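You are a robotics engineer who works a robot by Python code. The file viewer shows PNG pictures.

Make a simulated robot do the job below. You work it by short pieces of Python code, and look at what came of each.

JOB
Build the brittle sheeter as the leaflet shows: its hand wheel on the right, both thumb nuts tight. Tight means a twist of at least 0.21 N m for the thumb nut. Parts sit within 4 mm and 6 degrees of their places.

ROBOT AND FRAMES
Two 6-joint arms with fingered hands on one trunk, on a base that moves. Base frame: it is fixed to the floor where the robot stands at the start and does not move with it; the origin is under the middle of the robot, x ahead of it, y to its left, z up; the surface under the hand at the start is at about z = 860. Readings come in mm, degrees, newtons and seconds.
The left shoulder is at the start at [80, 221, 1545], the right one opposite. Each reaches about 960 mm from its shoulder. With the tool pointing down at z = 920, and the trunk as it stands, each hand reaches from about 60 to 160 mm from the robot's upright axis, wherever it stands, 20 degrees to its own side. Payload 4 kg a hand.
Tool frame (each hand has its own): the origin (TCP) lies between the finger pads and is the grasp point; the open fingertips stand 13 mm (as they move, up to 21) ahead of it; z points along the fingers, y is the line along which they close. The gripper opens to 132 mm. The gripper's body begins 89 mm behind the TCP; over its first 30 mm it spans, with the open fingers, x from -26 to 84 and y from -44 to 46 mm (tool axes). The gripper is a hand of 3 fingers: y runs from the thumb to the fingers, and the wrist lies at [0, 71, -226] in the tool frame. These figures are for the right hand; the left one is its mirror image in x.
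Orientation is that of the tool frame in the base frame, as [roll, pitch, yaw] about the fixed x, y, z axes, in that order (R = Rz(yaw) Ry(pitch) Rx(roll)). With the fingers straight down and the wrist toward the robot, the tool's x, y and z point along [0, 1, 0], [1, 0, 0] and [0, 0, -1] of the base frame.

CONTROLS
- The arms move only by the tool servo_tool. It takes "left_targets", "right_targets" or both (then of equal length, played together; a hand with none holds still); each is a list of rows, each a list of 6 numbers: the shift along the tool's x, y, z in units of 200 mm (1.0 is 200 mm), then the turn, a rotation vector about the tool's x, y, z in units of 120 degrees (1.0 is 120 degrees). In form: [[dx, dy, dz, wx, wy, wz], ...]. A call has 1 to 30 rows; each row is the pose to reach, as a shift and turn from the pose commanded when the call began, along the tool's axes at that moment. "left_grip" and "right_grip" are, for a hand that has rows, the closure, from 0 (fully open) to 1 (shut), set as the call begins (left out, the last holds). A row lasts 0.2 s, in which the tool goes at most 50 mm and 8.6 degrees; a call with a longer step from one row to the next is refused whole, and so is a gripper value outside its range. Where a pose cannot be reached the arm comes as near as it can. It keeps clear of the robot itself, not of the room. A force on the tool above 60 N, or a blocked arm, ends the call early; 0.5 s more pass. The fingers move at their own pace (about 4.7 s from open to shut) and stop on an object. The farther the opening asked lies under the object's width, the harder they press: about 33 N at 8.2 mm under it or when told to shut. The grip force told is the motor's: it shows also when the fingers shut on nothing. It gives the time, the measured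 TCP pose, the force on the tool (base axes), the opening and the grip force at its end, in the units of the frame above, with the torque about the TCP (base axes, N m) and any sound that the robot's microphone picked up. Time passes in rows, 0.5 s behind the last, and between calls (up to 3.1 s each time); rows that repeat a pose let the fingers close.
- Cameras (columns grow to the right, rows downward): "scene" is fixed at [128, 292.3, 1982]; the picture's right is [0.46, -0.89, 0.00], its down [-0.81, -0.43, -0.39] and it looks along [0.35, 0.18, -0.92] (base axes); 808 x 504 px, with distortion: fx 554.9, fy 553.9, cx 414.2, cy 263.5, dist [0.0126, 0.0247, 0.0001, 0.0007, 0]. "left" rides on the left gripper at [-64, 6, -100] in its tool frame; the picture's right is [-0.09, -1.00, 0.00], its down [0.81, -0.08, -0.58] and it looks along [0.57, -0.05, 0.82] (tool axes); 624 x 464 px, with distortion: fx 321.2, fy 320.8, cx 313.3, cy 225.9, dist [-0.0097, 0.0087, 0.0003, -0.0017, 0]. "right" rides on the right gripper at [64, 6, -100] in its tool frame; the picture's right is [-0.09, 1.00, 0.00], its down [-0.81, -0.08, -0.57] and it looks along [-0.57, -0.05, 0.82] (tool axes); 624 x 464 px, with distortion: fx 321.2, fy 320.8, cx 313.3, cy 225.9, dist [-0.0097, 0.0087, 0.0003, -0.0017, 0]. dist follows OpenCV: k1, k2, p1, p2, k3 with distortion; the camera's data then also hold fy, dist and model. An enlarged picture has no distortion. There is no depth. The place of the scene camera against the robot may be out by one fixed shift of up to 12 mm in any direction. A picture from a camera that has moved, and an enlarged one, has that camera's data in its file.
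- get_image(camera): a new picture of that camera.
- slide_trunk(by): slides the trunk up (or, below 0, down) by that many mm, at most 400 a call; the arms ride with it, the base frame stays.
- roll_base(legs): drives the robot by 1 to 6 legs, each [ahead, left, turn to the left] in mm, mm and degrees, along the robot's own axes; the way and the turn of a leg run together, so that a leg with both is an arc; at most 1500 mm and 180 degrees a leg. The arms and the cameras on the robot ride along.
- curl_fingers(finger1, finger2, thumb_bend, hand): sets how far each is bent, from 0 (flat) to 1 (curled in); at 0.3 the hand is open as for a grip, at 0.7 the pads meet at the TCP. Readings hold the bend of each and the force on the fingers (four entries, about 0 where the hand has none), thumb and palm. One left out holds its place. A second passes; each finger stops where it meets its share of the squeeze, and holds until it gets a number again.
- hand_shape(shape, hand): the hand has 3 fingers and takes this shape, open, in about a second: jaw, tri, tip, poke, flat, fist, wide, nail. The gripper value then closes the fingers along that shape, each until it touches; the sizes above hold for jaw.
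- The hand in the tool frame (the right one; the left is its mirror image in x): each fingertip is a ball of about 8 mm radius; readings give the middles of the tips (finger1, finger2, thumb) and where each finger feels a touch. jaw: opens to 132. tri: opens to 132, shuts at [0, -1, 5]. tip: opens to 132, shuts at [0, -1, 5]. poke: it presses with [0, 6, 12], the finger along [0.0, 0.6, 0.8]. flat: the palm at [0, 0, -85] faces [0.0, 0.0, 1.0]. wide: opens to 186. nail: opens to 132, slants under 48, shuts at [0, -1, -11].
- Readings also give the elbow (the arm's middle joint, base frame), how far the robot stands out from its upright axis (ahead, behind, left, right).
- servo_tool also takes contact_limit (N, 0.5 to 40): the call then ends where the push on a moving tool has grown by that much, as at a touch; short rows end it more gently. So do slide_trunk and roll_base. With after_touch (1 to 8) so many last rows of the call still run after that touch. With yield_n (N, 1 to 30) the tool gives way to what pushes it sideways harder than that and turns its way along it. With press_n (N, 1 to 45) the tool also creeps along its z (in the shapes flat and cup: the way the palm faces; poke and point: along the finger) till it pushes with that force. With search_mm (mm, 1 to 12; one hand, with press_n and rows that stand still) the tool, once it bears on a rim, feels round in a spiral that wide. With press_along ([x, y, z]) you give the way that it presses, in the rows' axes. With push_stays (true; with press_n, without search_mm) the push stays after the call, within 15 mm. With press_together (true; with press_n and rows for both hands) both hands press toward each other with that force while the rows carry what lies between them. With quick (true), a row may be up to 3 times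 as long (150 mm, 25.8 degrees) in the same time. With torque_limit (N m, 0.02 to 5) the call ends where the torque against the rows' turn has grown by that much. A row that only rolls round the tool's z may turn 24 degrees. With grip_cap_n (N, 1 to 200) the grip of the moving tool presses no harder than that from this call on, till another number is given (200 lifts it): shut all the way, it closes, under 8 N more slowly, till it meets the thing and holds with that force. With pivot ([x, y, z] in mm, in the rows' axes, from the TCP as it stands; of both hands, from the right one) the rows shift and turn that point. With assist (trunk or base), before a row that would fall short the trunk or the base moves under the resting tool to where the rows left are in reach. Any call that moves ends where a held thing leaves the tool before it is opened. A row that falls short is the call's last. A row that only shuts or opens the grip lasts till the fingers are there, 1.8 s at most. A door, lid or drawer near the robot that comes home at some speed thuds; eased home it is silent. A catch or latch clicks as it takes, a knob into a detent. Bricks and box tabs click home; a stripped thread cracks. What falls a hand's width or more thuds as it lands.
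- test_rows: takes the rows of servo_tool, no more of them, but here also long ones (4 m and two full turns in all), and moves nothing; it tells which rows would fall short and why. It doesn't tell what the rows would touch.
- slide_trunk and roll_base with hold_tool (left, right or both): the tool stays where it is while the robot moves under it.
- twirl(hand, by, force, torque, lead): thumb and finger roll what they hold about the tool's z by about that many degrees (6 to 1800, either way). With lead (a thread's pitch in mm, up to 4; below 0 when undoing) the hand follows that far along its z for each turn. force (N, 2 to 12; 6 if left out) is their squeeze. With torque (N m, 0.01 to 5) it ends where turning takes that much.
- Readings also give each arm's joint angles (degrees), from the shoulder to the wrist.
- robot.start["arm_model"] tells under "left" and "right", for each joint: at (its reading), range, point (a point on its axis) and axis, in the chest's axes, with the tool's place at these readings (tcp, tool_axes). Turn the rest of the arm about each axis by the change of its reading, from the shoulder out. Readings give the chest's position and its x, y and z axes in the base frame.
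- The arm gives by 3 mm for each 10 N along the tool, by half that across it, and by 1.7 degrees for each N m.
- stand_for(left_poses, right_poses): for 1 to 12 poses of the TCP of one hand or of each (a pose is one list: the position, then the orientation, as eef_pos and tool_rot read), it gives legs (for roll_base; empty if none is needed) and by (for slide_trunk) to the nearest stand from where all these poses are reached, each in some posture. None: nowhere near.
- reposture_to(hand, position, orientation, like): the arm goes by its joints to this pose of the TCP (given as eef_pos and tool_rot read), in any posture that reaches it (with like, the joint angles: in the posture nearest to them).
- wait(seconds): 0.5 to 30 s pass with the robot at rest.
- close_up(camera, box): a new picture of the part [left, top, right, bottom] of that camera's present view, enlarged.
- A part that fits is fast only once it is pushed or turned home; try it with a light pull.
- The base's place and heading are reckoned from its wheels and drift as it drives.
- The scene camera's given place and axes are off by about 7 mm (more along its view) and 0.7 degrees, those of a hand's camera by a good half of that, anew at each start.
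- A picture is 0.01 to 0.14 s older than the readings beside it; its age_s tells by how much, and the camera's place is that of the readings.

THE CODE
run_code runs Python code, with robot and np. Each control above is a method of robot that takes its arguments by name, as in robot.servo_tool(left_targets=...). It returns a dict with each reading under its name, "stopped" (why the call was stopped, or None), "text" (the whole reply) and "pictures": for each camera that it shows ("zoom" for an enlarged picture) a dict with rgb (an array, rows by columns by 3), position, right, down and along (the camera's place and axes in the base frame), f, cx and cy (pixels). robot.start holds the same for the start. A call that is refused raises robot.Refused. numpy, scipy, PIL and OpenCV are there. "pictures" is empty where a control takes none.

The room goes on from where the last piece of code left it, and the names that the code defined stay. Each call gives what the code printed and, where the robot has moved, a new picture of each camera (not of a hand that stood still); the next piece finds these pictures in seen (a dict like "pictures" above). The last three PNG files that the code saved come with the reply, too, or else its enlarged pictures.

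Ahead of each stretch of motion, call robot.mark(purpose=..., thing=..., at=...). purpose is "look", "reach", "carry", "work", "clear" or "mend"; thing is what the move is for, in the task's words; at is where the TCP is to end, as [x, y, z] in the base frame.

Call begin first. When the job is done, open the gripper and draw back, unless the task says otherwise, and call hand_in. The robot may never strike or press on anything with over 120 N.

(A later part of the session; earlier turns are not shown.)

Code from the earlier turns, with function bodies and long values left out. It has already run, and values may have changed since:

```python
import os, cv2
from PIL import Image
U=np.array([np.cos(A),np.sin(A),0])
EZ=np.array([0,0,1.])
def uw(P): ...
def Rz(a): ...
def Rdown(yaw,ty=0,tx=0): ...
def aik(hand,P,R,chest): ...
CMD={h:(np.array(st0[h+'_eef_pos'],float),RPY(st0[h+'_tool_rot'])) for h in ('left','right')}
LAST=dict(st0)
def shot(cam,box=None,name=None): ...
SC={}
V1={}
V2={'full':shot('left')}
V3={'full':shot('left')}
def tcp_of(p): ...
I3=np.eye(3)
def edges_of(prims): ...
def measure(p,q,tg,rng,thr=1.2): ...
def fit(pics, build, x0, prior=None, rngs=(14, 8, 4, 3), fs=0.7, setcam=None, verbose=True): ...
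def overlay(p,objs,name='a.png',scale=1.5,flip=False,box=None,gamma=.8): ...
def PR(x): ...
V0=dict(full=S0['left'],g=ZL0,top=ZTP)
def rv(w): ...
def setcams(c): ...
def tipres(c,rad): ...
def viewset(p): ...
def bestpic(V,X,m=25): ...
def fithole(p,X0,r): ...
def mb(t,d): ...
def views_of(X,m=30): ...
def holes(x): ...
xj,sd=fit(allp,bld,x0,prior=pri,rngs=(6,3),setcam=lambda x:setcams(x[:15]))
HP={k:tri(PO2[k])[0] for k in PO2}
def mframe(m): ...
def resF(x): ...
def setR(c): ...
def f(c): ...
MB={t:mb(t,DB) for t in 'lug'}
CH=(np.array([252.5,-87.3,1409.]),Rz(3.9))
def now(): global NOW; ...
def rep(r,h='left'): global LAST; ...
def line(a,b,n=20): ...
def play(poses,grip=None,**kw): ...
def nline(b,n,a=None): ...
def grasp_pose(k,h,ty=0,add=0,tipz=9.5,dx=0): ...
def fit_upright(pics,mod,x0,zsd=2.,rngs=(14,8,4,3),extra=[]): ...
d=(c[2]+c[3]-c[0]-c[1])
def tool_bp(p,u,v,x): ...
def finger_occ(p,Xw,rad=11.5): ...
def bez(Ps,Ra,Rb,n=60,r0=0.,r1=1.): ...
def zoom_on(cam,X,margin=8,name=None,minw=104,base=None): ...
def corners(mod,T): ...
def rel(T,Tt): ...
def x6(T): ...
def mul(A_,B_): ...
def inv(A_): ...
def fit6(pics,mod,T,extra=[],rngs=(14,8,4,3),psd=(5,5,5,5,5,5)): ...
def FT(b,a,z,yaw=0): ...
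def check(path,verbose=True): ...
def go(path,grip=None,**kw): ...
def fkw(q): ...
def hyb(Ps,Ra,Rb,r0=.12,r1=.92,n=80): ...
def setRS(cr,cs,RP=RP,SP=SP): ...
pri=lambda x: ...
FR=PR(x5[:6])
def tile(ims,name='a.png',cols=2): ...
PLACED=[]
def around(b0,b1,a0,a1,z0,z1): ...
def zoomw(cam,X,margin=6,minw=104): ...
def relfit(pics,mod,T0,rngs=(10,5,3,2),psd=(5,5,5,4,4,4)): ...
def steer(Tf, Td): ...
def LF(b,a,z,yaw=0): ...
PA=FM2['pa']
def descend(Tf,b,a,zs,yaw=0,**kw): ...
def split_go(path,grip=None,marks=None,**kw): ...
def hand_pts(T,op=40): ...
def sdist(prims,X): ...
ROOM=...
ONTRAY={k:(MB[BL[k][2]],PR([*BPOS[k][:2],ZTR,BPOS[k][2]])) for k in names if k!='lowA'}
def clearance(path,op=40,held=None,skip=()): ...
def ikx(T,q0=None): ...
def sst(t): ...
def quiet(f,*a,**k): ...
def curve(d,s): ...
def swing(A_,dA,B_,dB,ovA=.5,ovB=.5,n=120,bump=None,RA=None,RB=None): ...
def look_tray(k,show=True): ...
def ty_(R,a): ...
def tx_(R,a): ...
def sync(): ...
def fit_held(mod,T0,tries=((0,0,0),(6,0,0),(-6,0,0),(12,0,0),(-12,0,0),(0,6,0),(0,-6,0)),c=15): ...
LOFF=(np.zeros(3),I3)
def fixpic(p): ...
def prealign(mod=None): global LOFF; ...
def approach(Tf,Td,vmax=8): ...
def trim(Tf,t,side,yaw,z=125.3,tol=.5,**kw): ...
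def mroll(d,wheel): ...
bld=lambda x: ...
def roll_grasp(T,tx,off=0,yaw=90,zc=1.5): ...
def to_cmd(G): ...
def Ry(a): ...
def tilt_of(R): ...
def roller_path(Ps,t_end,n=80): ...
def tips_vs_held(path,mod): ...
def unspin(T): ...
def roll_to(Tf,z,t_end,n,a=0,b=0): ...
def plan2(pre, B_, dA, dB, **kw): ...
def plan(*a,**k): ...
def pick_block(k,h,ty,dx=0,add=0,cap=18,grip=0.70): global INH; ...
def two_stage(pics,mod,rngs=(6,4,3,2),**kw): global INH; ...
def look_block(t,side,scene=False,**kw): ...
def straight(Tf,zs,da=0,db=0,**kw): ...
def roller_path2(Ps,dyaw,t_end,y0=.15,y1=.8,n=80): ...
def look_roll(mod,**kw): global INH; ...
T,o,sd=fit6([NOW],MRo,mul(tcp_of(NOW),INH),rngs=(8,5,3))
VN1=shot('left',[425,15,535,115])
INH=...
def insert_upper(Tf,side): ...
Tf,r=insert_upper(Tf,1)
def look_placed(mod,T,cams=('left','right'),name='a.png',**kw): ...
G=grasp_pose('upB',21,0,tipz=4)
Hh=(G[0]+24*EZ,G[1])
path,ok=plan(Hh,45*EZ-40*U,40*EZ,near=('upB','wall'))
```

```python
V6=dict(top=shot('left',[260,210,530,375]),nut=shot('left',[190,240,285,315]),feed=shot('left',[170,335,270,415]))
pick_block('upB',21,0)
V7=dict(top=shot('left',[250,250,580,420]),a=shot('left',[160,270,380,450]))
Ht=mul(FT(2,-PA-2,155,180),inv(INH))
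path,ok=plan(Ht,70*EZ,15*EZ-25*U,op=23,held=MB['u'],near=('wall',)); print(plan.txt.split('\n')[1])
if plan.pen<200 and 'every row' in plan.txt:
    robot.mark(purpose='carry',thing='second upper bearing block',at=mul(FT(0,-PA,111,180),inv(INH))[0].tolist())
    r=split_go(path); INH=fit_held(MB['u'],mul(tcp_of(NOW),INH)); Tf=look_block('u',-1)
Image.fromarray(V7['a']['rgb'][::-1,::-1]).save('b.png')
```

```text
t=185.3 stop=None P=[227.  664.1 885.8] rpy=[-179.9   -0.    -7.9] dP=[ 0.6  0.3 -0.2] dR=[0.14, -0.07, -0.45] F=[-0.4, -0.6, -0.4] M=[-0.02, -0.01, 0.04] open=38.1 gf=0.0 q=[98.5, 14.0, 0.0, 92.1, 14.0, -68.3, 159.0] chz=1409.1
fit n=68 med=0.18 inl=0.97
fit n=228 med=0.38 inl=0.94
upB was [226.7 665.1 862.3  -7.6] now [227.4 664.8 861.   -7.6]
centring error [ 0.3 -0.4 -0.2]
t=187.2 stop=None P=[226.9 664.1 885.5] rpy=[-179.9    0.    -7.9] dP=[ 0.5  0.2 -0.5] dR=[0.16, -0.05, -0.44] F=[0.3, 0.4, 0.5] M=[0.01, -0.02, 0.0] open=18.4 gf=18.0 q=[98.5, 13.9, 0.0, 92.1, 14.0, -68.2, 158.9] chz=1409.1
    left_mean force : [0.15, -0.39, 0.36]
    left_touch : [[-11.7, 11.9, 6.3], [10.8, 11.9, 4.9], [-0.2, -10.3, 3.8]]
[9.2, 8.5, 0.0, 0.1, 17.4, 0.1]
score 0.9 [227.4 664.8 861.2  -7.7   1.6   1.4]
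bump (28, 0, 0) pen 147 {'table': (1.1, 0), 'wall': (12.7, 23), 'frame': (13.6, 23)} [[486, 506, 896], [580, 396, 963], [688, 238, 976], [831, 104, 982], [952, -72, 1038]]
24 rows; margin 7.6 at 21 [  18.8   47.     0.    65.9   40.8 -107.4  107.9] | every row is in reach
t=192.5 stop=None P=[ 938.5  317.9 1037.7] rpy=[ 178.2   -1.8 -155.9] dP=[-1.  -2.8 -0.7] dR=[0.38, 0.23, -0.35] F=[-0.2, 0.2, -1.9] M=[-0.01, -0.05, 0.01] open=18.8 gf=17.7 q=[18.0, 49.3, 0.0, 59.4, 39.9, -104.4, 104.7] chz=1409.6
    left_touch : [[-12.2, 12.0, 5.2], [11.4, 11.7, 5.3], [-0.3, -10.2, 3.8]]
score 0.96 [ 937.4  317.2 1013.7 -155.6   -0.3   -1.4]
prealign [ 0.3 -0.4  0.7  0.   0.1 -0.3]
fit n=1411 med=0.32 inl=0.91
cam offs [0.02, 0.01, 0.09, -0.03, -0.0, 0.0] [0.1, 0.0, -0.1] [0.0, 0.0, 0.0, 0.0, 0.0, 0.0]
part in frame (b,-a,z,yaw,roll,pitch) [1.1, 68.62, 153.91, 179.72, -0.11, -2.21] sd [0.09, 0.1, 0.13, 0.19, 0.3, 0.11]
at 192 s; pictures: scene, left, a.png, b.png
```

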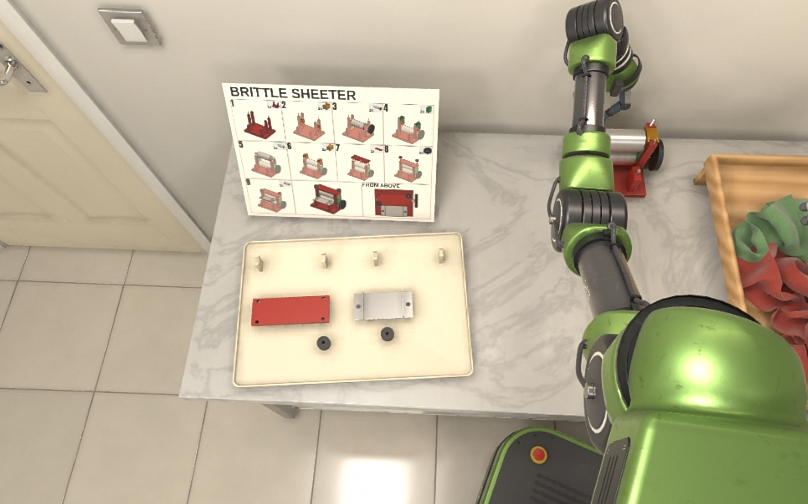

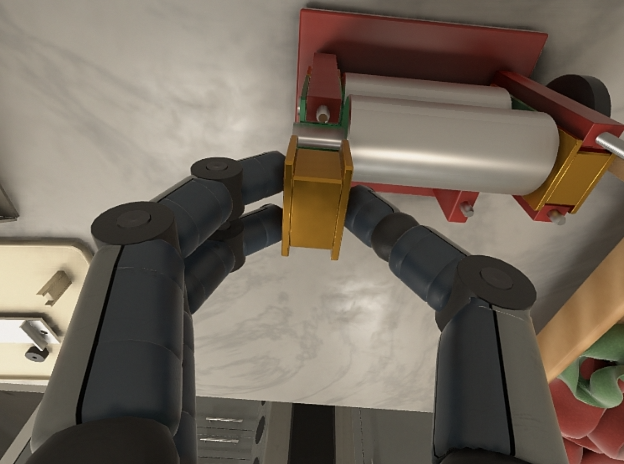

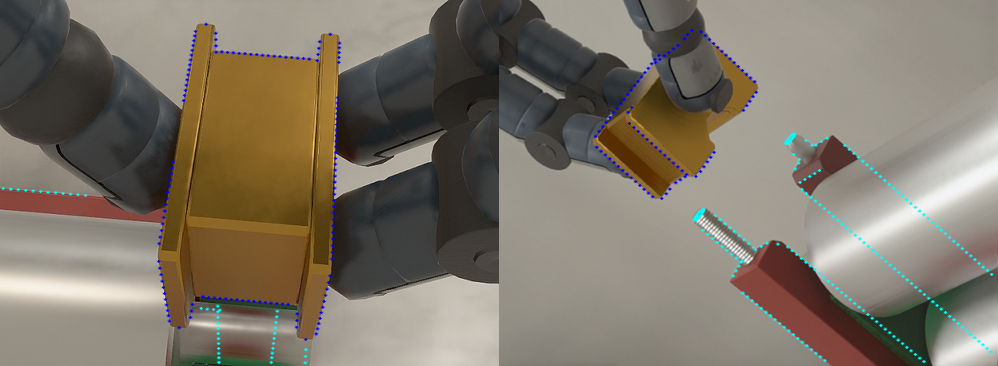

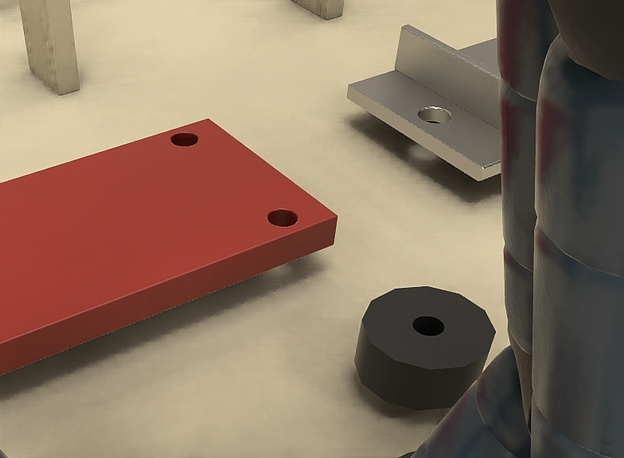

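```python
Tf,r=insert_upper(Tf,-1)
if not r['stopped'] and Tf[0][2]<116:
    robot.mark(purpose='clear',thing='second upper bearing block',at=(CMD['left'][0]+40*EZ).tolist())
    r=play([CMD['left']]*2,grip=0.74)
    Tu=look_placed(MB['u'],LF(0,-PA,98.6,180))
```

```text
7 rows; margin 11.8 at 0 [  18.4   50.6    0.    56.6   40.  -103.2  103.7] | every row is in reach
t=194.2 stop=None P=[ 937.4  315.7 1007.8] rpy=[ 178.7    0.1 -155.7] dP=[-0.5 -3.1 -2.8] dR=[-0.02, 0.34, -0.49] F=[0.0, 0.8, -1.7] M=[0.03, 0.0, -0.01] open=18.8 gf=18.0 q=[18.0, 46.3, 0.0, 60.1, 39.6, -101.0, 101.9] chz=1409.6
    left_touch : [[-12.2, 11.9, 6.1], [11.2, 12.2, 4.8], [0.0, -11.1, 3.6]]
prealign [-0.1 -1.5 -0.2  0.1  0.1 -0.2]
fit n=1441 med=0.30 inl=0.91
cam offs [0.19, 0.17, 0.82, -0.03, 0.1, -0.03] [0.0, 0.1, -0.1] [0.0, 0.0, 0.0, 0.0, 0.0, 0.0]
part in frame (b,-a,z,yaw,roll,pitch) [0.66, 67.79, 124.66, 179.72, 0.27, 0.05] sd [0.07, 0.08, 0.12, 0.19, 0.26, 0.11]
room 12.733321430959563 end 113.1218191865711
t=195.8 stop=None P=[936.8 316.4 998.7] rpy=[ 178.8    0.2 -155.7] dP=[-0.8 -2.1 -0.3] dR=[-0.08, 0.21, -0.45] F=[0.3, -0.3, -0.6] M=[-0.03, -0.01, 0.05] open=18.8 gf=17.8 q=[18.0, 45.8, 0.0, 59.3, 39.5, -99.9, 101.1] chz=1409.6
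    left_touch : [[-12.0, 11.3, 5.3], [11.2, 12.3, 5.6], [0.4, -12.4, 4.5]]
prealign [-0.  -0.4  1.3  0.1  0.2 -0.4]
fit n=1367 med=0.31 inl=0.92
cam offs [0.14, 0.13, 0.46, 0.02, 0.09, -0.01] [0.1, 0.2, -0.1] [0.0, 0.0, 0.0, 0.0, 0.0, 0.0]
part in frame (b,-a,z,yaw,roll,pitch) [-0.02, 67.45, 114.27, 179.75, 0.29, 0.11] sd [0.09, 0.1, 0.12, 0.25, 0.32, 0.1]
t=197.6 stop=None P=[938.  314.8 998.4] rpy=[ 178.9    0.3 -155.8] dP=[ 0.4 -3.7 -0.7] dR=[-0.15, 0.12, -0.58] F=[0.2, -0.3, 1.9] M=[-0.04, -0.04, 0.0] open=35.3 gf=0.2 q=[18.0, 45.9, 0.0, 59.1, 39.6, -99.9, 101.1] chz=1409.6
    left_mean force : [-0.21, 0.42, 1.11]
    left_touch : [None, None, [0.4, -31.3, 14.7]]
prealign [ 1.1 -1.6  0.2  0.   0.2 -0.4]
fit n=1152 med=0.34 inl=0.88
cam offs [0.09, 0.07, 0.32, -0.0, 0.07, -0.02] [-0.0, -0.0, 0.0] [0.0, 0.0, 0.0, 0.0, 0.0, 0.0]
part in frame (b,-a,z,yaw,roll,pitch) [-0.06, 67.2, 98.76, 179.7, 0.06, 0.05] sd [0.16, 0.14, 0.13, 0.33, 0.45, 0.17]
at 198 s; pictures: scene, left, a.png
```

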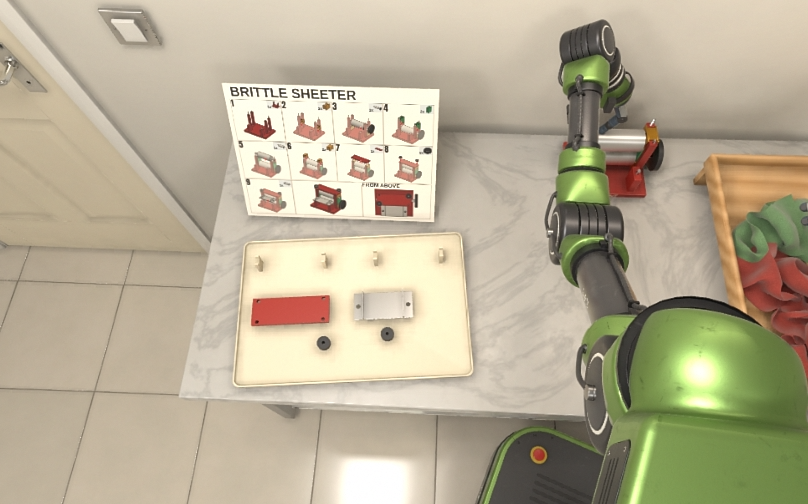

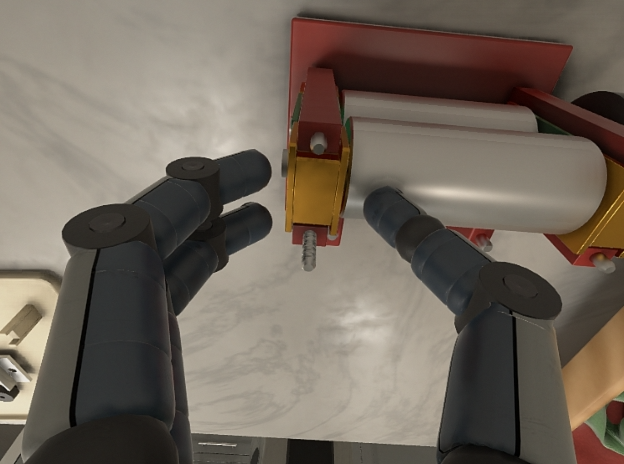

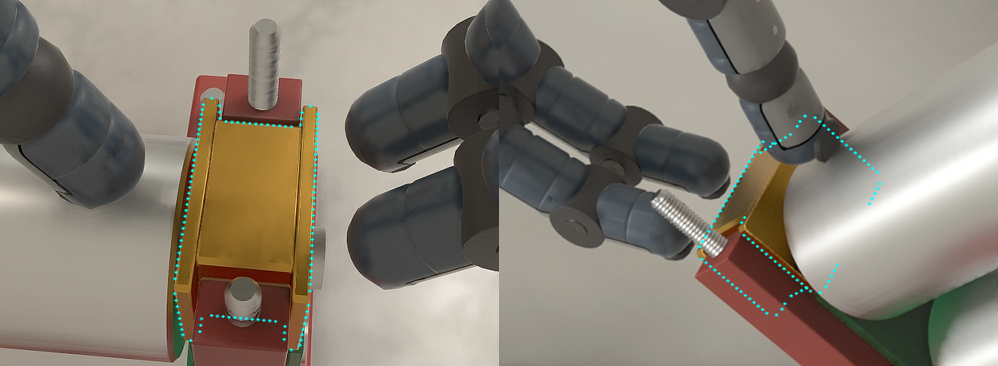

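```python
PLACED.append((MB['u'],LF(0,-PA,98.7,180)))
def mtop(d):
    w,l,t,hb,ha,r=d
    return dict(prims=[('box',[-w,-l,0],[w,l,t],(.3,.3,.3))]+[('circ',2,[i*hb,j*ha,t],r) for i in (1,-1) for j in (1,-1)])
def mfeed(d):
    w,l,t,hb,ha,r,ra,rt,rh=d
    return dict(prims=[('box',[-w,-l,0],[w,l,t],(.3,.3,.3))]+[('circ',2,[hb,j*ha,t],r) for j in (1,-1)]+[('box',[-w,j*ra-rt,t],[w,j*ra+rt,rh],(.3,.3,.3)) for j in (1,-1)])
setcams(xj[:15])
c=np.mean([HP[k] for k in ('tFR','tFL','tBR','tBL')],0); x0=np.r_[c-[0,0,7],29.6,29,78.5,7,22.4,67.5,3.8]
bld=lambda x:[(mtop(x[4:]),PR(x[:4]))]; pics=[SC['top'],V1['top'],V2['top'],V3['top'],V0['top']]
xt,sd=fit(pics,bld,x0,rngs=(10,5,3)); print(np.round(xt,2).tolist()); o1=bld(xt)
c=(HP['fL']+HP['fR'])/2; x0=np.r_[c-[0,0,4],29.6,28.6,60.8,4,0,51.8,4.9,41.4,1.5,16]
bld=lambda x:[(mfeed(x[4:]),PR(x[:4]))]; pics=[SC['feed'],V1['feed'],V2['a'],V3['feed']]
xfd,sd=fit(pics,bld,x0,rngs=(10,5,3)); print(np.round(xfd,2).tolist()); o2=bld(xfd)
tile([overlay(V3['top'],o1,None,.9,True),overlay(V3['feed'],o2,None,.9,True),cv2.resize(V6['nut']['rgb'][::-1,::-1],None,fx=.9,fy=.9),cv2.resize(VN1['rgb'][::-1,::-1],None,fx=.9,fy=.9)])
MT_=mtop(xt[4:]); MFD=mfeed(xfd[4:])
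for m in (MT_,MFD): m['E']=edges_of(m['prims'])
ONTRAY['top']=(MT_,PR(xt[:4])); ONTRAY['feed']=(MFD,PR(xfd[:4]))
for dz in (0,60):
    ch=(CH[0]+dz*EZ,CH[1]); print(dz,[aik('left',xt[:3]+[0,0,h],Rdown(119.6),ch) for h in (8,30)],aik('left',FT(0,0,134)[0],Rdown(-65.4),ch),aik('left',FT(22,67,140)[0],Rdown(-65.4),ch))
```

```text
fit n=964 med=0.40 inl=0.91
[328.62, 707.3, 870.59, 29.6, 28.84, 79.44, 7.78, 22.35, 67.53, 3.71]
fit n=1254 med=0.51 inl=0.75
[424.87, 542.0, 870.45, 29.64, 28.53, 60.7, 3.89, 0.1, 51.79, 4.84, 41.49, 1.22, 15.88]
0 [array([  78.9,   40. ,    0. ,   49.7,  -33.9, -112.4,  -60.1]), array([  78.9,   39.5,    0. ,   54.1,  -34.9, -115.7,  -62.5])] [   5.    38.     0.    72.4  -10.6  -71.9 -164.5] [  -0.3   46.     0.    58.8  -14.4  -67.5 -158. ]
60 [array([  78.9,   44.5,    0. ,   31.1,  -31.6, -100.6,  -52.1]), array([  78.9,   41.9,    0. ,   39.7,  -32.3, -105.7,  -55.4])] [   5.    36.1    0.    65.6  -11.2  -63.3 -162.7] [  -0.3   45.1    0.    50.5  -15.7  -58.6 -155.3]
at 198 s; pictures: a.png
```

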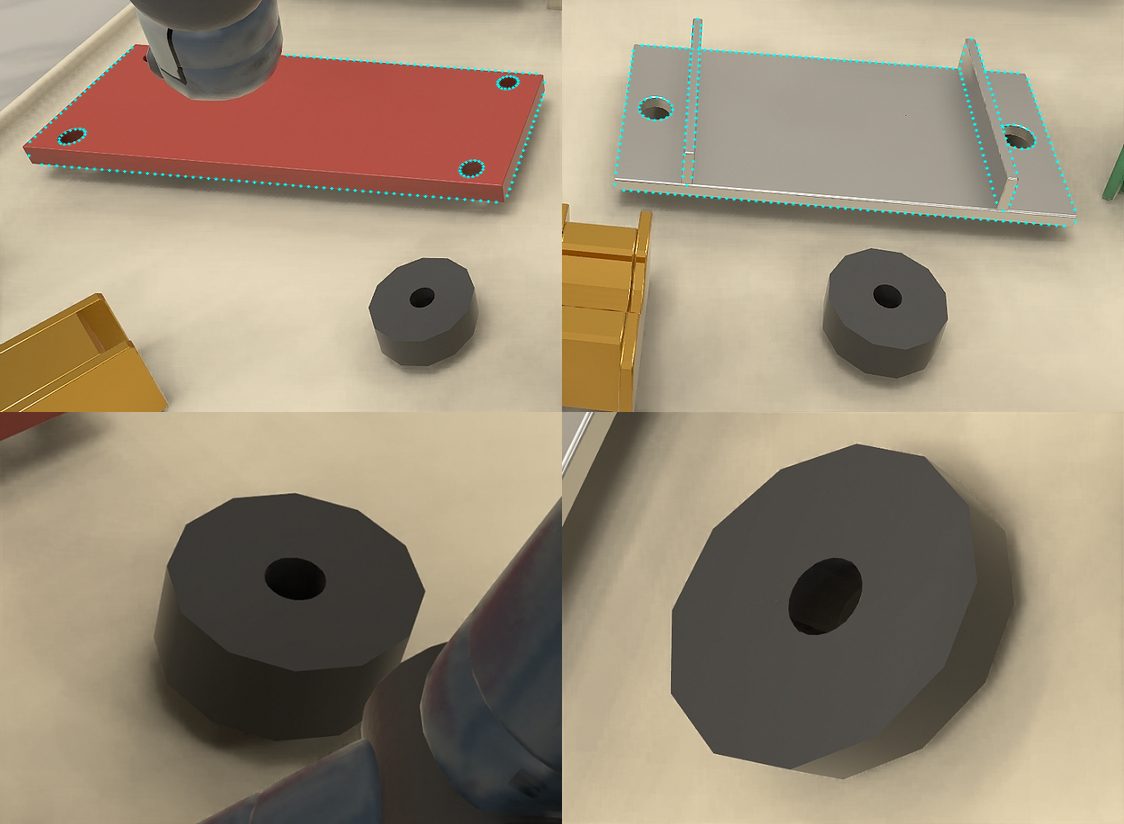

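```python
def plate_grasp(T,up=0,ty=0):
    R=T[1]@Rdown(90,ty,-1.2); return T[0]+T[1]@[0,-10,4.0+up]-R@[0,0,3.8],R
Tt=ONTRAY['top'][1]; G=plate_grasp(Tt)
print(aik('left',*G,CH),[(ty,aik('left',*plate_grasp(Tt,22,ty),CH)) for ty in (0,8,12)])
Hh=plate_grasp(Tt,24,11)
path,ok=plan(Hh,45*EZ-50*U,35*EZ,near=('top','wall'),op=70,RB=tx_(ty_(Hh[1],8),-12),RA=ty_(CMD['left'][1],-8)); print(plan.txt.split('\n')[1])
```

```text
[  78.7   37.4    0.    54.5  -33.2 -113.8  -60.8] [(0, array([  78.7,   37.2,    0. ,   58.5,  -34.2, -117. ,  -63.1])), (8, array([  76.8,   32.2,    0. ,   66.7,  -37.9, -115.2,  -59.9])), (12, array([  75.8,   29.9,    0. ,   70. ,  -39.8, -114. ,  -58. ]))]
bump (28, 0, 0) pen 271 {'wall': (20.3, 0), 'placed5': (5.4, 0), 'placed7': (23.6, 0), 'top': (14.1, 23), 'table': (24.5, 23)} [[984, -108, 1009], [903, 19, 1012], [790, 199, 1019], [703, 359, 983], [598, 491, 930]]
24 rows; margin 0.5 at 23 [  76.    30.5    0.    69.5  -39.4 -114.5  -58.7] | every row is in reach
at 198 s; pictures: scene
```

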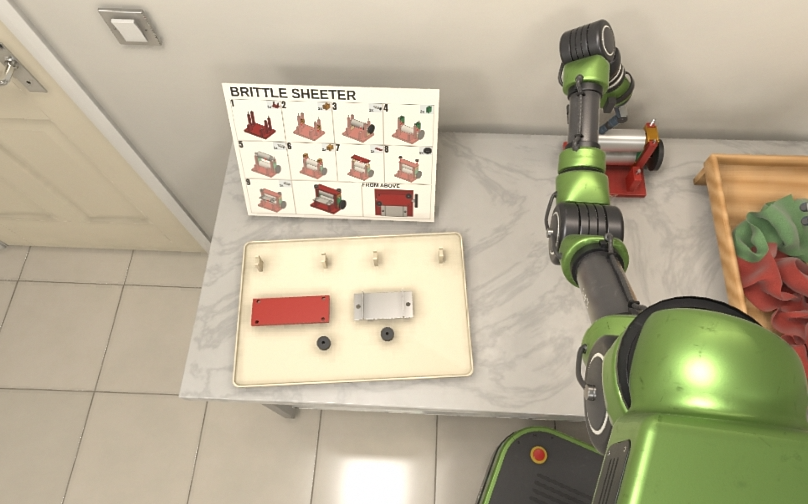

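```python
r=robot.slide_trunk(by=50,hold_tool='right'); CMD['left']=(CMD['left'][0]+50*EZ,CMD['left'][1]); rep(r); print(r['chest position'],r['right_eef_pos'],r['right_tool_rot'])
CH=(CH[0]+50*EZ,CH[1])
Hh=plate_grasp(Tt,26)
path,ok=plan(Hh,10*EZ-30*U,35*EZ,near=('top','wall'),op=70,RB=tx_(ty_(Hh[1],4),-6),ovA=.8); print(plan.txt.split('\n')[1])
if plan.pen<200 and 'every row' in plan.txt:
    robot.mark(purpose='reach',thing='top plate',at=G[0].tolist())
    r=split_go(path,grip=0.44)
    x,o=fit_upright([NOW],MT_,xt[:4],rngs=(10,6,3)); print(x,xt[:4]); overlay(NOW,o,'a.png',1,True)
```

```text
t=199.0 stop=None P=[ 937.2  314.9 1047.2] rpy=[ 178.7    0.2 -155.8] dP=[-0.4 -3.7 -1.8] dR=[0.02, 0.25, -0.54] F=[-0.2, -0.6, 1.0] M=[0.0, -0.03, 0.0] open=33.5 gf=0.1 q=[18.0, 45.8, 0.0, 59.1, 39.4, -99.8, 100.9] chz=1459.6
[255.1, -88.0, 1459.6] [861.7, -96.0, 1093.2] [132.1, 24.8, -145.8]
bump (28, 16, 0) pen 102 {'wall': (21.3, 0), 'top': (16.1, 22)} [[978, -105, 1055], [927, 73, 1072], [814, 254, 1112], [722, 415, 1018], [598, 492, 931]]
23 rows; margin 2.0 at 19 [  78.1   29.8    0.    71.   -29.1 -113.   -57.3] | every row is in reach
t=204.0 stop=None P=[333.3 698.1 904.6] rpy=[178.9  -0.1 119.5] dP=[-0.2 -0.5  0.2] dR=[0.06, 0.1, -0.12] F=[0.2, -0.7, -0.6] M=[0.03, 0.0, -0.02] open=73.9 gf=0.1 q=[79.0, 36.9, 0.0, 51.3, -32.4, -110.3, -58.8] chz=1459.5
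fit n=199 med=0.27 inl=0.95
[327.6 708.3 870.1  29.5] [328.6 707.3 870.6  29.6]
at 204 s; pictures: scene, left, a.png
```

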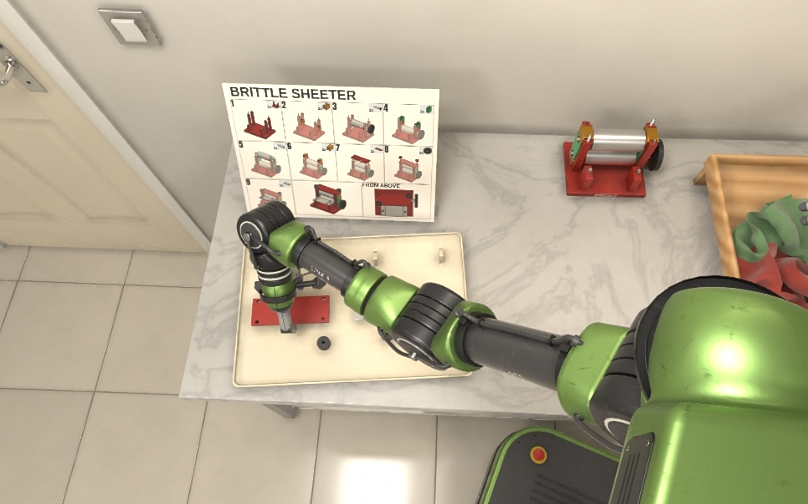

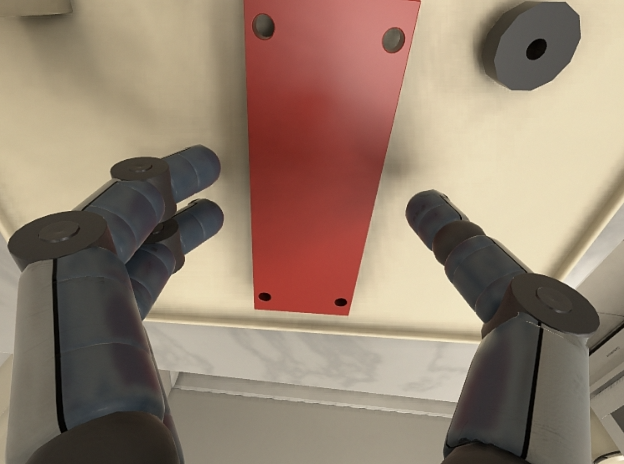

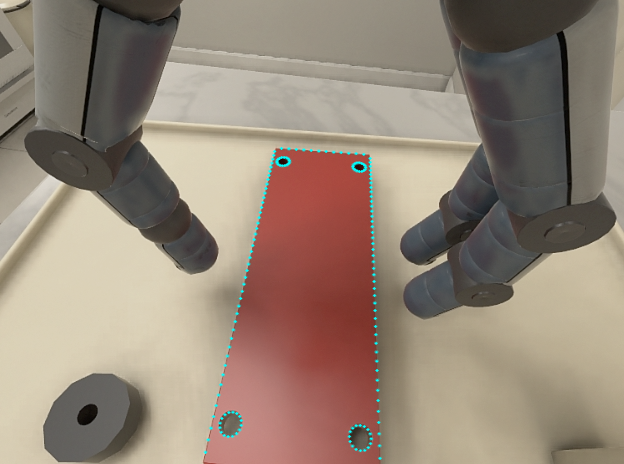

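```python
VN2=shot('left',[475,0,590,100])
g=to_cmd(plate_grasp(PR(x))); r=play(nline(g,5))
x,o=fit_upright([NOW],MT_,x,rngs=(8,5,3)); e=rel((x[:3]+4*EZ,I3),tcp_of(NOW))[0]; print(e,r['left_fingertips'])
assert abs(e[1])<2.5 and abs(e[2]-3.8)<2.5 and max(r['left_finger forces'])<1
d=np.array([0,0,e[2]-3.8]) if abs(e[2]-3.8)>.7 else np.zeros(3)
r=play([(g[0]+g[1]@d,g[1])]*5,grip=1.0,grip_cap_n=28); print(r['left_finger forces'],r['left_fingertips'])
T,o,sd=fit6([NOW],MT_,PR(x),rngs=(8,5,3)); INH=rel(T,tcp_of(NOW)); print(x6(T),INH[0])
```

```text
t=205.3 stop=None P=[332.1 700.7 880.3] rpy=[178.8  -0.1 119.6] dP=[-0.5  0.6  2.6] dR=[0.1, 0.15, -0.08] F=[-0.2, -0.2, 1.6] M=[-0.06, 0.11, -0.01] open=73.9 gf=0.0 q=[79.0, 38.8, 0.0, 43.5, -31.5, -105.3, -55.6] chz=1459.5
    left_touch : [None, None, [-1.4, -49.3, 14.6]]
fit n=202 med=0.34 inl=0.93
[ 9.8 -0.2  4.9] [[-12.7, 43.2, 4.2], [11.8, 45.1, 5.0], [0.4, -46.0, 4.0]]
Traceback (most recent call last):
  File "code104", line 5, in <module>
    assert abs(e[1])<2.5 and abs(e[2]-3.8)<2.5 and max(r['left_finger forces'])<1
           ^^^^^^^^^^^^^^^^^^^^^^^^^^^^^^^^^^^^^^^^^^^^^^^^^^^^^^^^^^^^^^^^^^^^^^
AssertionError
at 205 s; pictures: scene, left, 695_zoom.png
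```

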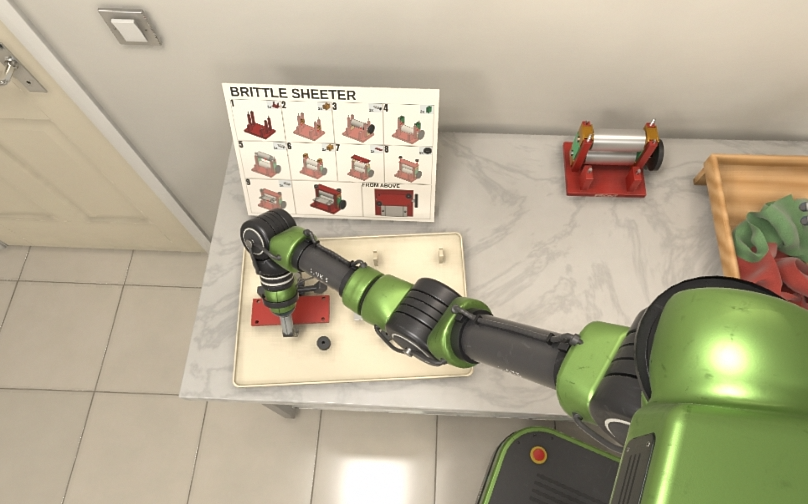

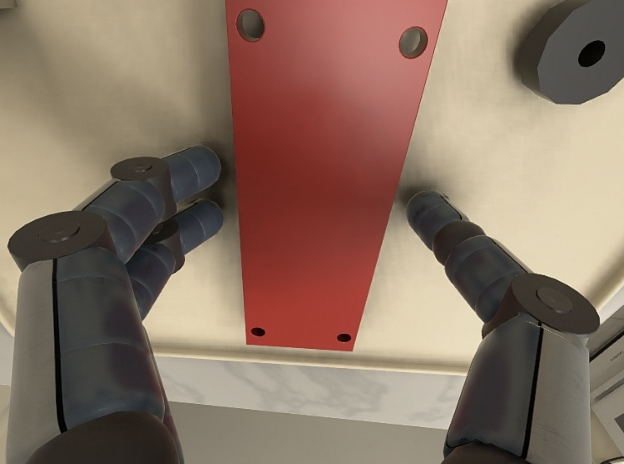

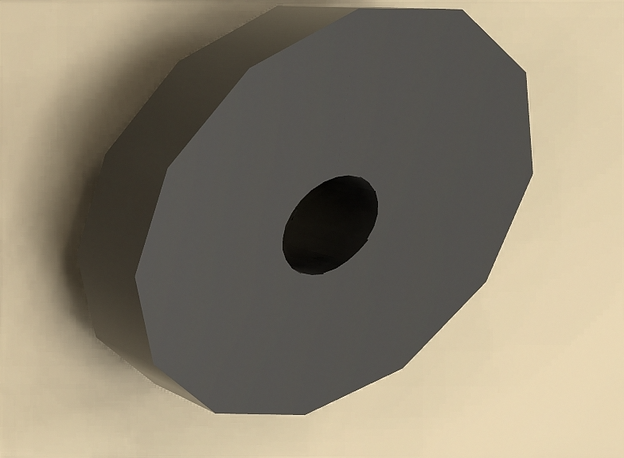

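```python
r=play([(g[0]+.6*EZ,tx_(g[1],.8))]*5,grip=1.0,grip_cap_n=28); print(r['left_finger forces'],r['left_fingertips'])
T,o,sd=fit6([NOW],MT_,PR(x),rngs=(8,5,3)); INH=rel(T,tcp_of(NOW)); print(x6(T),INH[0]); del ONTRAY['top']
Ht=mul(FT(2,-2,160,180),inv(INH))
path,ok=plan(Ht,50*EZ,25*EZ-30*U,op=58,held=MT_,RA=tx_(CMD['left'][1],-5),b6=(0,8)); print(plan.txt.split('\n')[1]); tips_vs_held(path,MT_)
print([round(np.degrees(np.arccos(-R[2,2]))) for _,R in path[::2]])
```

```text
t=207.6 stop=None P=[332.  699.5 878.8] rpy=[179.4   0.  119.6] dP=[-0.7 -0.6  0.6] dR=[0.16, -0.06, -0.08] F=[-0.2, -0.4, 0.2] M=[-0.01, 0.0, 0.02] open=52.0 gf=28.2 q=[78.9, 39.0, 0.0, 42.9, -31.9, -105.4, -55.4] chz=1459.5
    left_mean force : [-0.25, -0.08, 0.45]
    left_touch : [[-10.9, 28.8, 5.1], [12.7, 28.9, 4.1], [0.1, -29.1, 3.2]]
[14.2, 13.7, 0.0, 0.0, 27.9, 0.0] [[-11.8, 34.2, 4.6], [11.2, 34.0, 4.3], [-0.1, -33.3, 2.7]]
fit n=185 med=0.15 inl=0.96
[326.5 708.6 870.9  29.1  -0.7   0.9] [10.7 -0.3  7.9]
bump (28, 8, 0) pen 63 {'table': (3.9, 0), 'frame': (19.2, 27)} [[597, 494, 888], [687, 400, 943], [750, 250, 989], [796, 119, 1023], [877, -8, 1032], [968, -163, 1049]]
28 rows; margin 3.1 at 2 [  78.2   33.2    0.    62.8  -29.4 -111.9  -64.4] | every row is in reach
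post tops to held part 15.0 27
[1, 7, 13, 17, 20, 22, 22, 21, 19, 15, 11, 7, 3, 2]
at 208 s; pictures: scene, left
```

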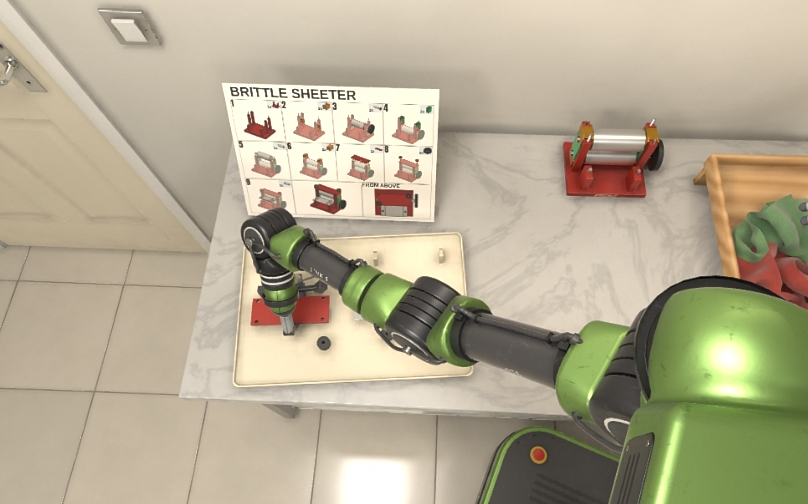

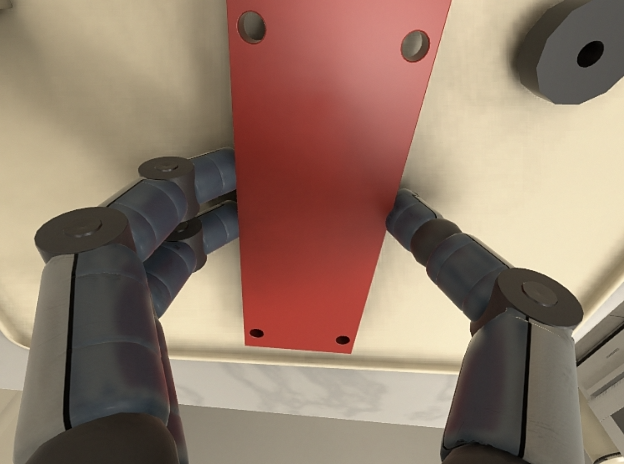

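```python
ROOM['rests']=(dict(prims=[('box',[685,175,860],[745,600,901])]),(np.zeros(3),Rz(25)))
path,ok=plan(Ht,60*EZ,25*EZ-30*U,op=58,held=MT_,RA=ty_(tx_(CMD['left'][1],-6),4),b6=(0,8)); print(plan.txt.split('\n')[1]); tips_vs_held(path,MT_)
def look_top(**kw):
    prealign(MT_); T0=mul(LOFF,mul(tcp_of(NOW),INH))
    pics=[fixpic(dict(NOW)),fixpic(shot('left',[215,0,320,78])),fixpic(shot('left',[360,0,465,78])),fixpic(shot('left',[235,285,365,365])),
      zoomw('right',np.vstack([corners(MT_,T0),around(-30,30,-70,70,110,146)])),zoomw('right',around(-85,55,-88,88,0,140),2),zoomw('right',around(-30,30,50,80,120,165),2),zoomw('scene',np.vstack([corners(MT_,T0),around(-85,55,-88,0,0,100)]),2)]
    Tf,ob=two_stage(pics,MT_,**kw); tile([overlay(pics[i],ob,None,.8,i!=7) for i in (1,2,4,7)])
    print('holes off (b,left):',[np.round((mul(Tf,(np.array([-i*22.35,-j*67.53,0]),I3))[0]-[i*22.26,j*PA,0]),1).tolist() for i,j in ((-1,1),(1,-1))]); return Tf
if plan.pen<200 and 'every row' in plan.txt:
    robot.mark(purpose='carry',thing='top plate',at=mul(FT(0,0,126,180),inv(INH))[0].tolist())
    r=split_go(path); T,o,sd=fit6([NOW],MT_,mul(tcp_of(NOW),INH),rngs=(10,6,3)); INH=rel(T,tcp_of(NOW)); print(x6(T),INH[0]); Tf=look_top()
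```

```text
bump (28, 8, 8) pen 89 {'table': (3.9, 0), 'frame': (19.2, 27)} [[597, 494, 889], [683, 418, 955], [757, 277, 1006], [811, 137, 1044], [890, -3, 1043], [968, -163, 1049]]
28 rows; margin 2.7 at 2 [  78.3   31.     0.    68.   -30.9 -112.3  -62.7] | every row is in reach
post tops to held part 15.0 27
t=214.5 stop=None P=[ 960.9  265.4 1027.1] rpy=[178.   -0.5 -65.3] dP=[-1.3 -3.   0.1] dR=[0.22, 0.15, -0.29] F=[0.6, 0.2, -1.1] M=[0.0, 0.02, -0.02] open=52.0 gf=27.8 q=[6.0, 36.9, 0.0, 71.9, -9.2, -71.7, -165.0] chz=1459.7
    left_touch : [[-11.0, 29.4, 5.0], [12.0, 29.3, 5.4], [-0.5, -29.0, 2.3]]
fit n=184 med=0.23 inl=0.96
[ 965.4  256.  1019.2 -155.7   -0.6   -0.6] [10.4 -0.4  8. ]
prealign [ 1.3  0.  -0.3  0.1  0.  -0. ]
fit n=2215 med=0.31 inl=0.88
cam offs [0.13, 0.02, -0.53, -0.06, 0.24, 0.03] [-0.0, 0.0, -0.0] [-0.0, 0.1, 0.2, -0.0, 0.0, 0.1]
part in frame (b,-a,z,yaw,roll,pitch) [-1.21, 1.19, 159.13, 179.91, -0.46, -0.45] sd [0.11, 0.13, 0.09, 0.06, 0.08, 0.1]
holes off (b,left): [[-1.2, 1.2, 159.8], [-1.2, 1.2, 158.4]]
at 214 s; pictures: scene, left, a.png
```

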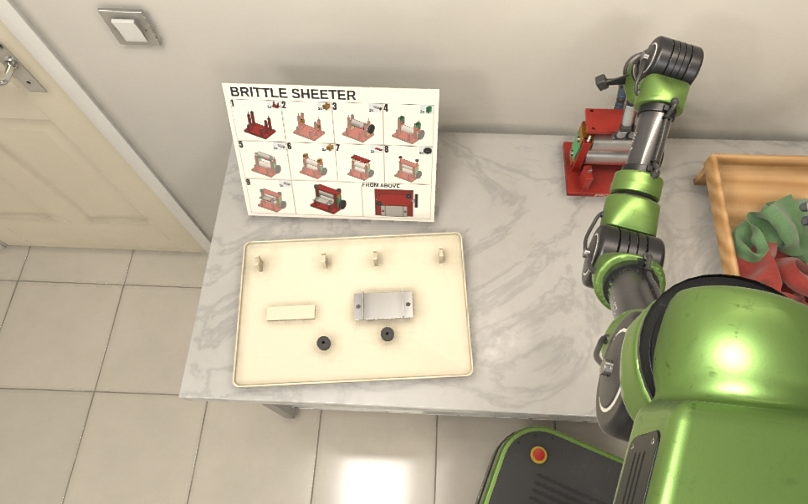

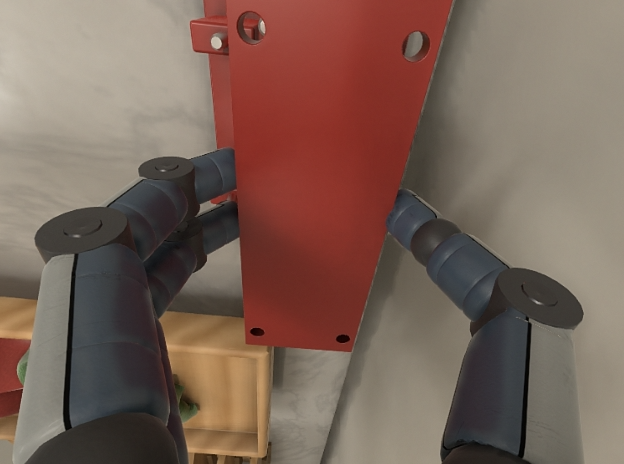

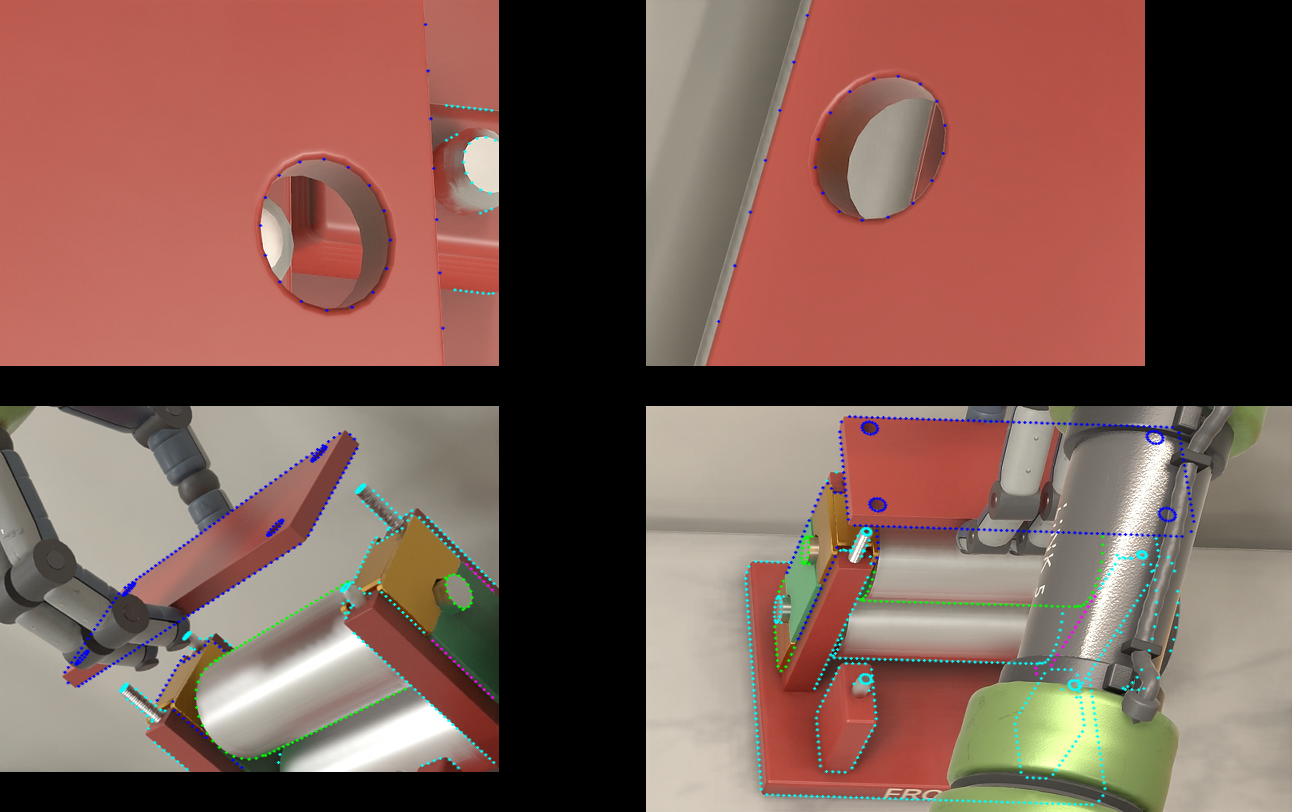

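```python
def look_top(**kw):
    prealign(MT_); T0=mul(LOFF,mul(tcp_of(NOW),INH))
    pics=[fixpic(dict(NOW)),fixpic(shot('left',[183,0,287,78])),fixpic(shot('left',[360,0,465,78])),fixpic(shot('left',[235,285,365,365])),
      zoomw('right',np.vstack([corners(MT_,T0),around(-30,30,-70,70,110,146)])),zoomw('right',around(-85,55,-88,88,0,140),2),zoomw('right',around(-30,30,50,80,120,165),2),zoomw('scene',np.vstack([corners(MT_,T0),around(-85,55,-88,0,0,100)]),2)]
    Tf,ob=two_stage(pics,MT_,**kw); tile([overlay(pics[i],ob[:2],None,.8,True) for i in (1,4)])
    print('holes off (b,left):',[np.round((mul(Tf,(np.array([-i*22.35,-j*67.53,0]),I3))[0]-[i*22.26,j*PA,0]),1).tolist() for i,j in ((-1,1),(1,-1))]); return Tf
r=approach(Tf,LF(0,0,147.5,180),vmax=6); Tf=look_top()
```

```text
5 rows; margin 7.0 at 0 [   6.6   38.3    0.    69.3   -8.7  -70.3 -165. ] | every row is in reach
t=215.6 stop=None P=[ 963.3  265.3 1013.7] rpy=[178.4  -0.7 -65.2] dP=[-0.3 -2.6 -1.6] dR=[0.35, 0.33, -0.34] F=[0.2, -0.5, -2.8] M=[0.02, 0.0, 0.01] open=52.0 gf=28.1 q=[6.1, 36.5, 0.0, 70.4, -9.1, -69.3, -164.6] chz=1459.7
    left_touch : [[-11.0, 28.7, 4.4], [13.0, 28.4, 4.8], [-0.4, -29.0, 4.2]]
prealign [ 1.   0.1 -0.2  0.1  0.  -0. ]
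fit n=2204 med=0.32 inl=0.89
cam offs [0.07, 0.03, -0.2, -0.01, 0.07, 0.03] [-0.0, -0.0, 0.0] [0.1, -0.0, -0.1, 0.0, -0.0, 0.0]
part in frame (b,-a,z,yaw,roll,pitch) [1.48, 0.1, 147.16, 179.81, -0.04, -0.05] sd [0.1, 0.12, 0.09, 0.06, 0.07, 0.09]
holes off (b,left): [[1.6, 0.2, 147.2], [1.3, 0.0, 147.1]]
at 216 s; pictures: scene, left, a.png
```

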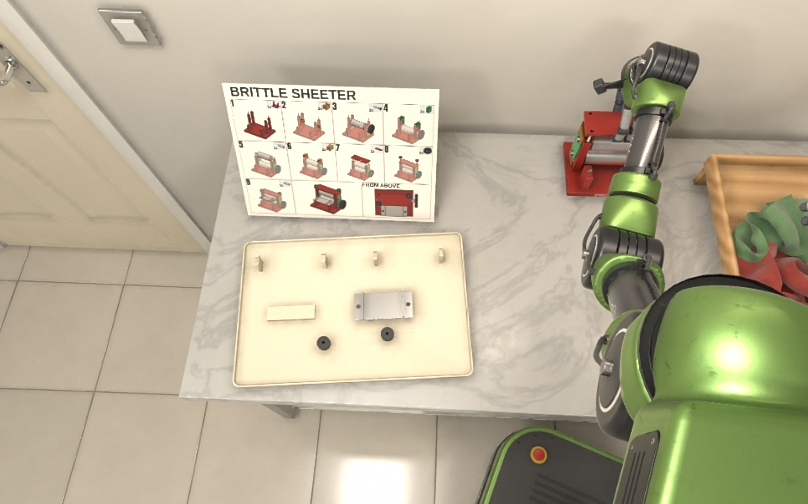

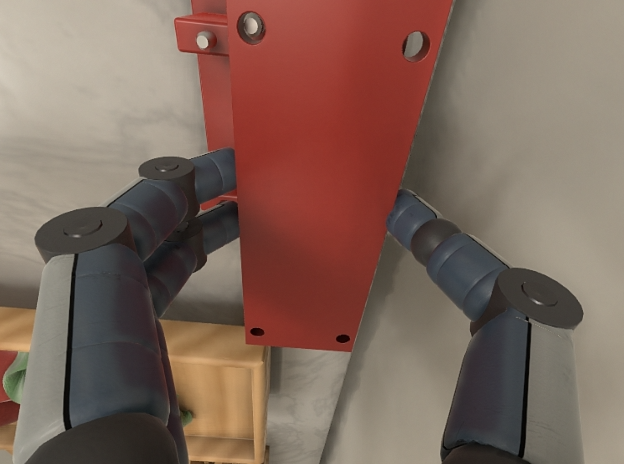

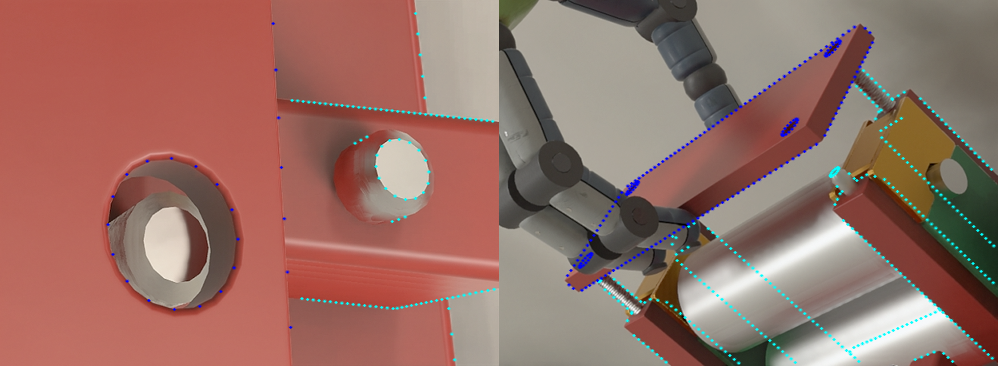

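```python
r=descend(Tf,0.1,0,[146.4,146.4],180); Tf=look_top()
if np.hypot(*Tf[0][:2])<.9:
    r=straight(Tf,[145,143.5,141,138,135,133,131,129,127.5,126.3,125.3],da=.6*Tf[0][1],db=-.6*Tf[0][0],contact_limit=4); Tf=look_top()
```

```text
t=216.0 stop=None P=[ 961.6  262.9 1013.5] rpy=[178.3  -0.9 -65.3] dP=[-0.7 -4.3 -1.1] dR=[0.21, 0.39, -0.57] F=[-0.3, -0.1, -1.7] M=[0.02, 0.05, -0.02] open=52.1 gf=27.7 q=[6.0, 36.3, 0.0, 70.7, -9.1, -69.4, -164.6] chz=1459.7
    left_touch : [[-11.2, 28.4, 5.2], [12.1, 28.6, 5.5], [0.5, -29.2, 3.8]]
prealign [ 0.4 -1.9  0.2  0.1  0.  -0. ]
fit n=2194 med=0.33 inl=0.90
cam offs [0.04, 0.05, -0.41, -0.0, 0.08, 0.09] [0.0, 0.0, -0.0] [-0.0, -0.1, 0.1, 0.0, 0.0, -0.0]
part in frame (b,-a,z,yaw,roll,pitch) [0.27, 0.08, 146.31, 179.88, 0.07, -0.14] sd [0.09, 0.11, 0.09, 0.06, 0.08, 0.08]
holes off (b,left): [[0.3, 0.1, 146.3], [0.2, 0.0, 146.3]]
t=219.0 stop=None P=[960.5 263.2 993.2] rpy=[178.5  -0.8 -65.2] dP=[-1.7 -3.9 -0.3] dR=[0.33, 0.25, -0.55] F=[-1.2, -0.4, 1.0] M=[0.0, -0.01, 0.01] open=52.1 gf=28.5 q=[6.0, 35.6, 0.0, 68.3, -9.3, -66.3, -164.1] chz=1459.7
    left_touch : [[-10.9, 28.6, 4.8], [12.4, 29.0, 4.5], [-0.2, -28.9, 3.6]]
prealign [ 0.5 -1.3  1.1  0.2 -0.  -0.1]
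fit n=1983 med=0.36 inl=0.88
cam offs [0.25, 0.41, 0.79, -0.06, 0.0, 0.09] [0.2, 0.4, -0.3] [-0.2, -0.0, 0.5, 0.0, 0.1, -0.0]
part in frame (b,-a,z,yaw,roll,pitch) [-0.46, 0.12, 126.28, 179.61, 0.05, 0.06] sd [0.05, 0.06, 0.1, 0.06, 0.09, 0.05]
holes off (b,left): [[-0.1, 0.3, 126.2], [-0.8, -0.0, 126.4]]
at 219 s; pictures: scene, left, a.png
```

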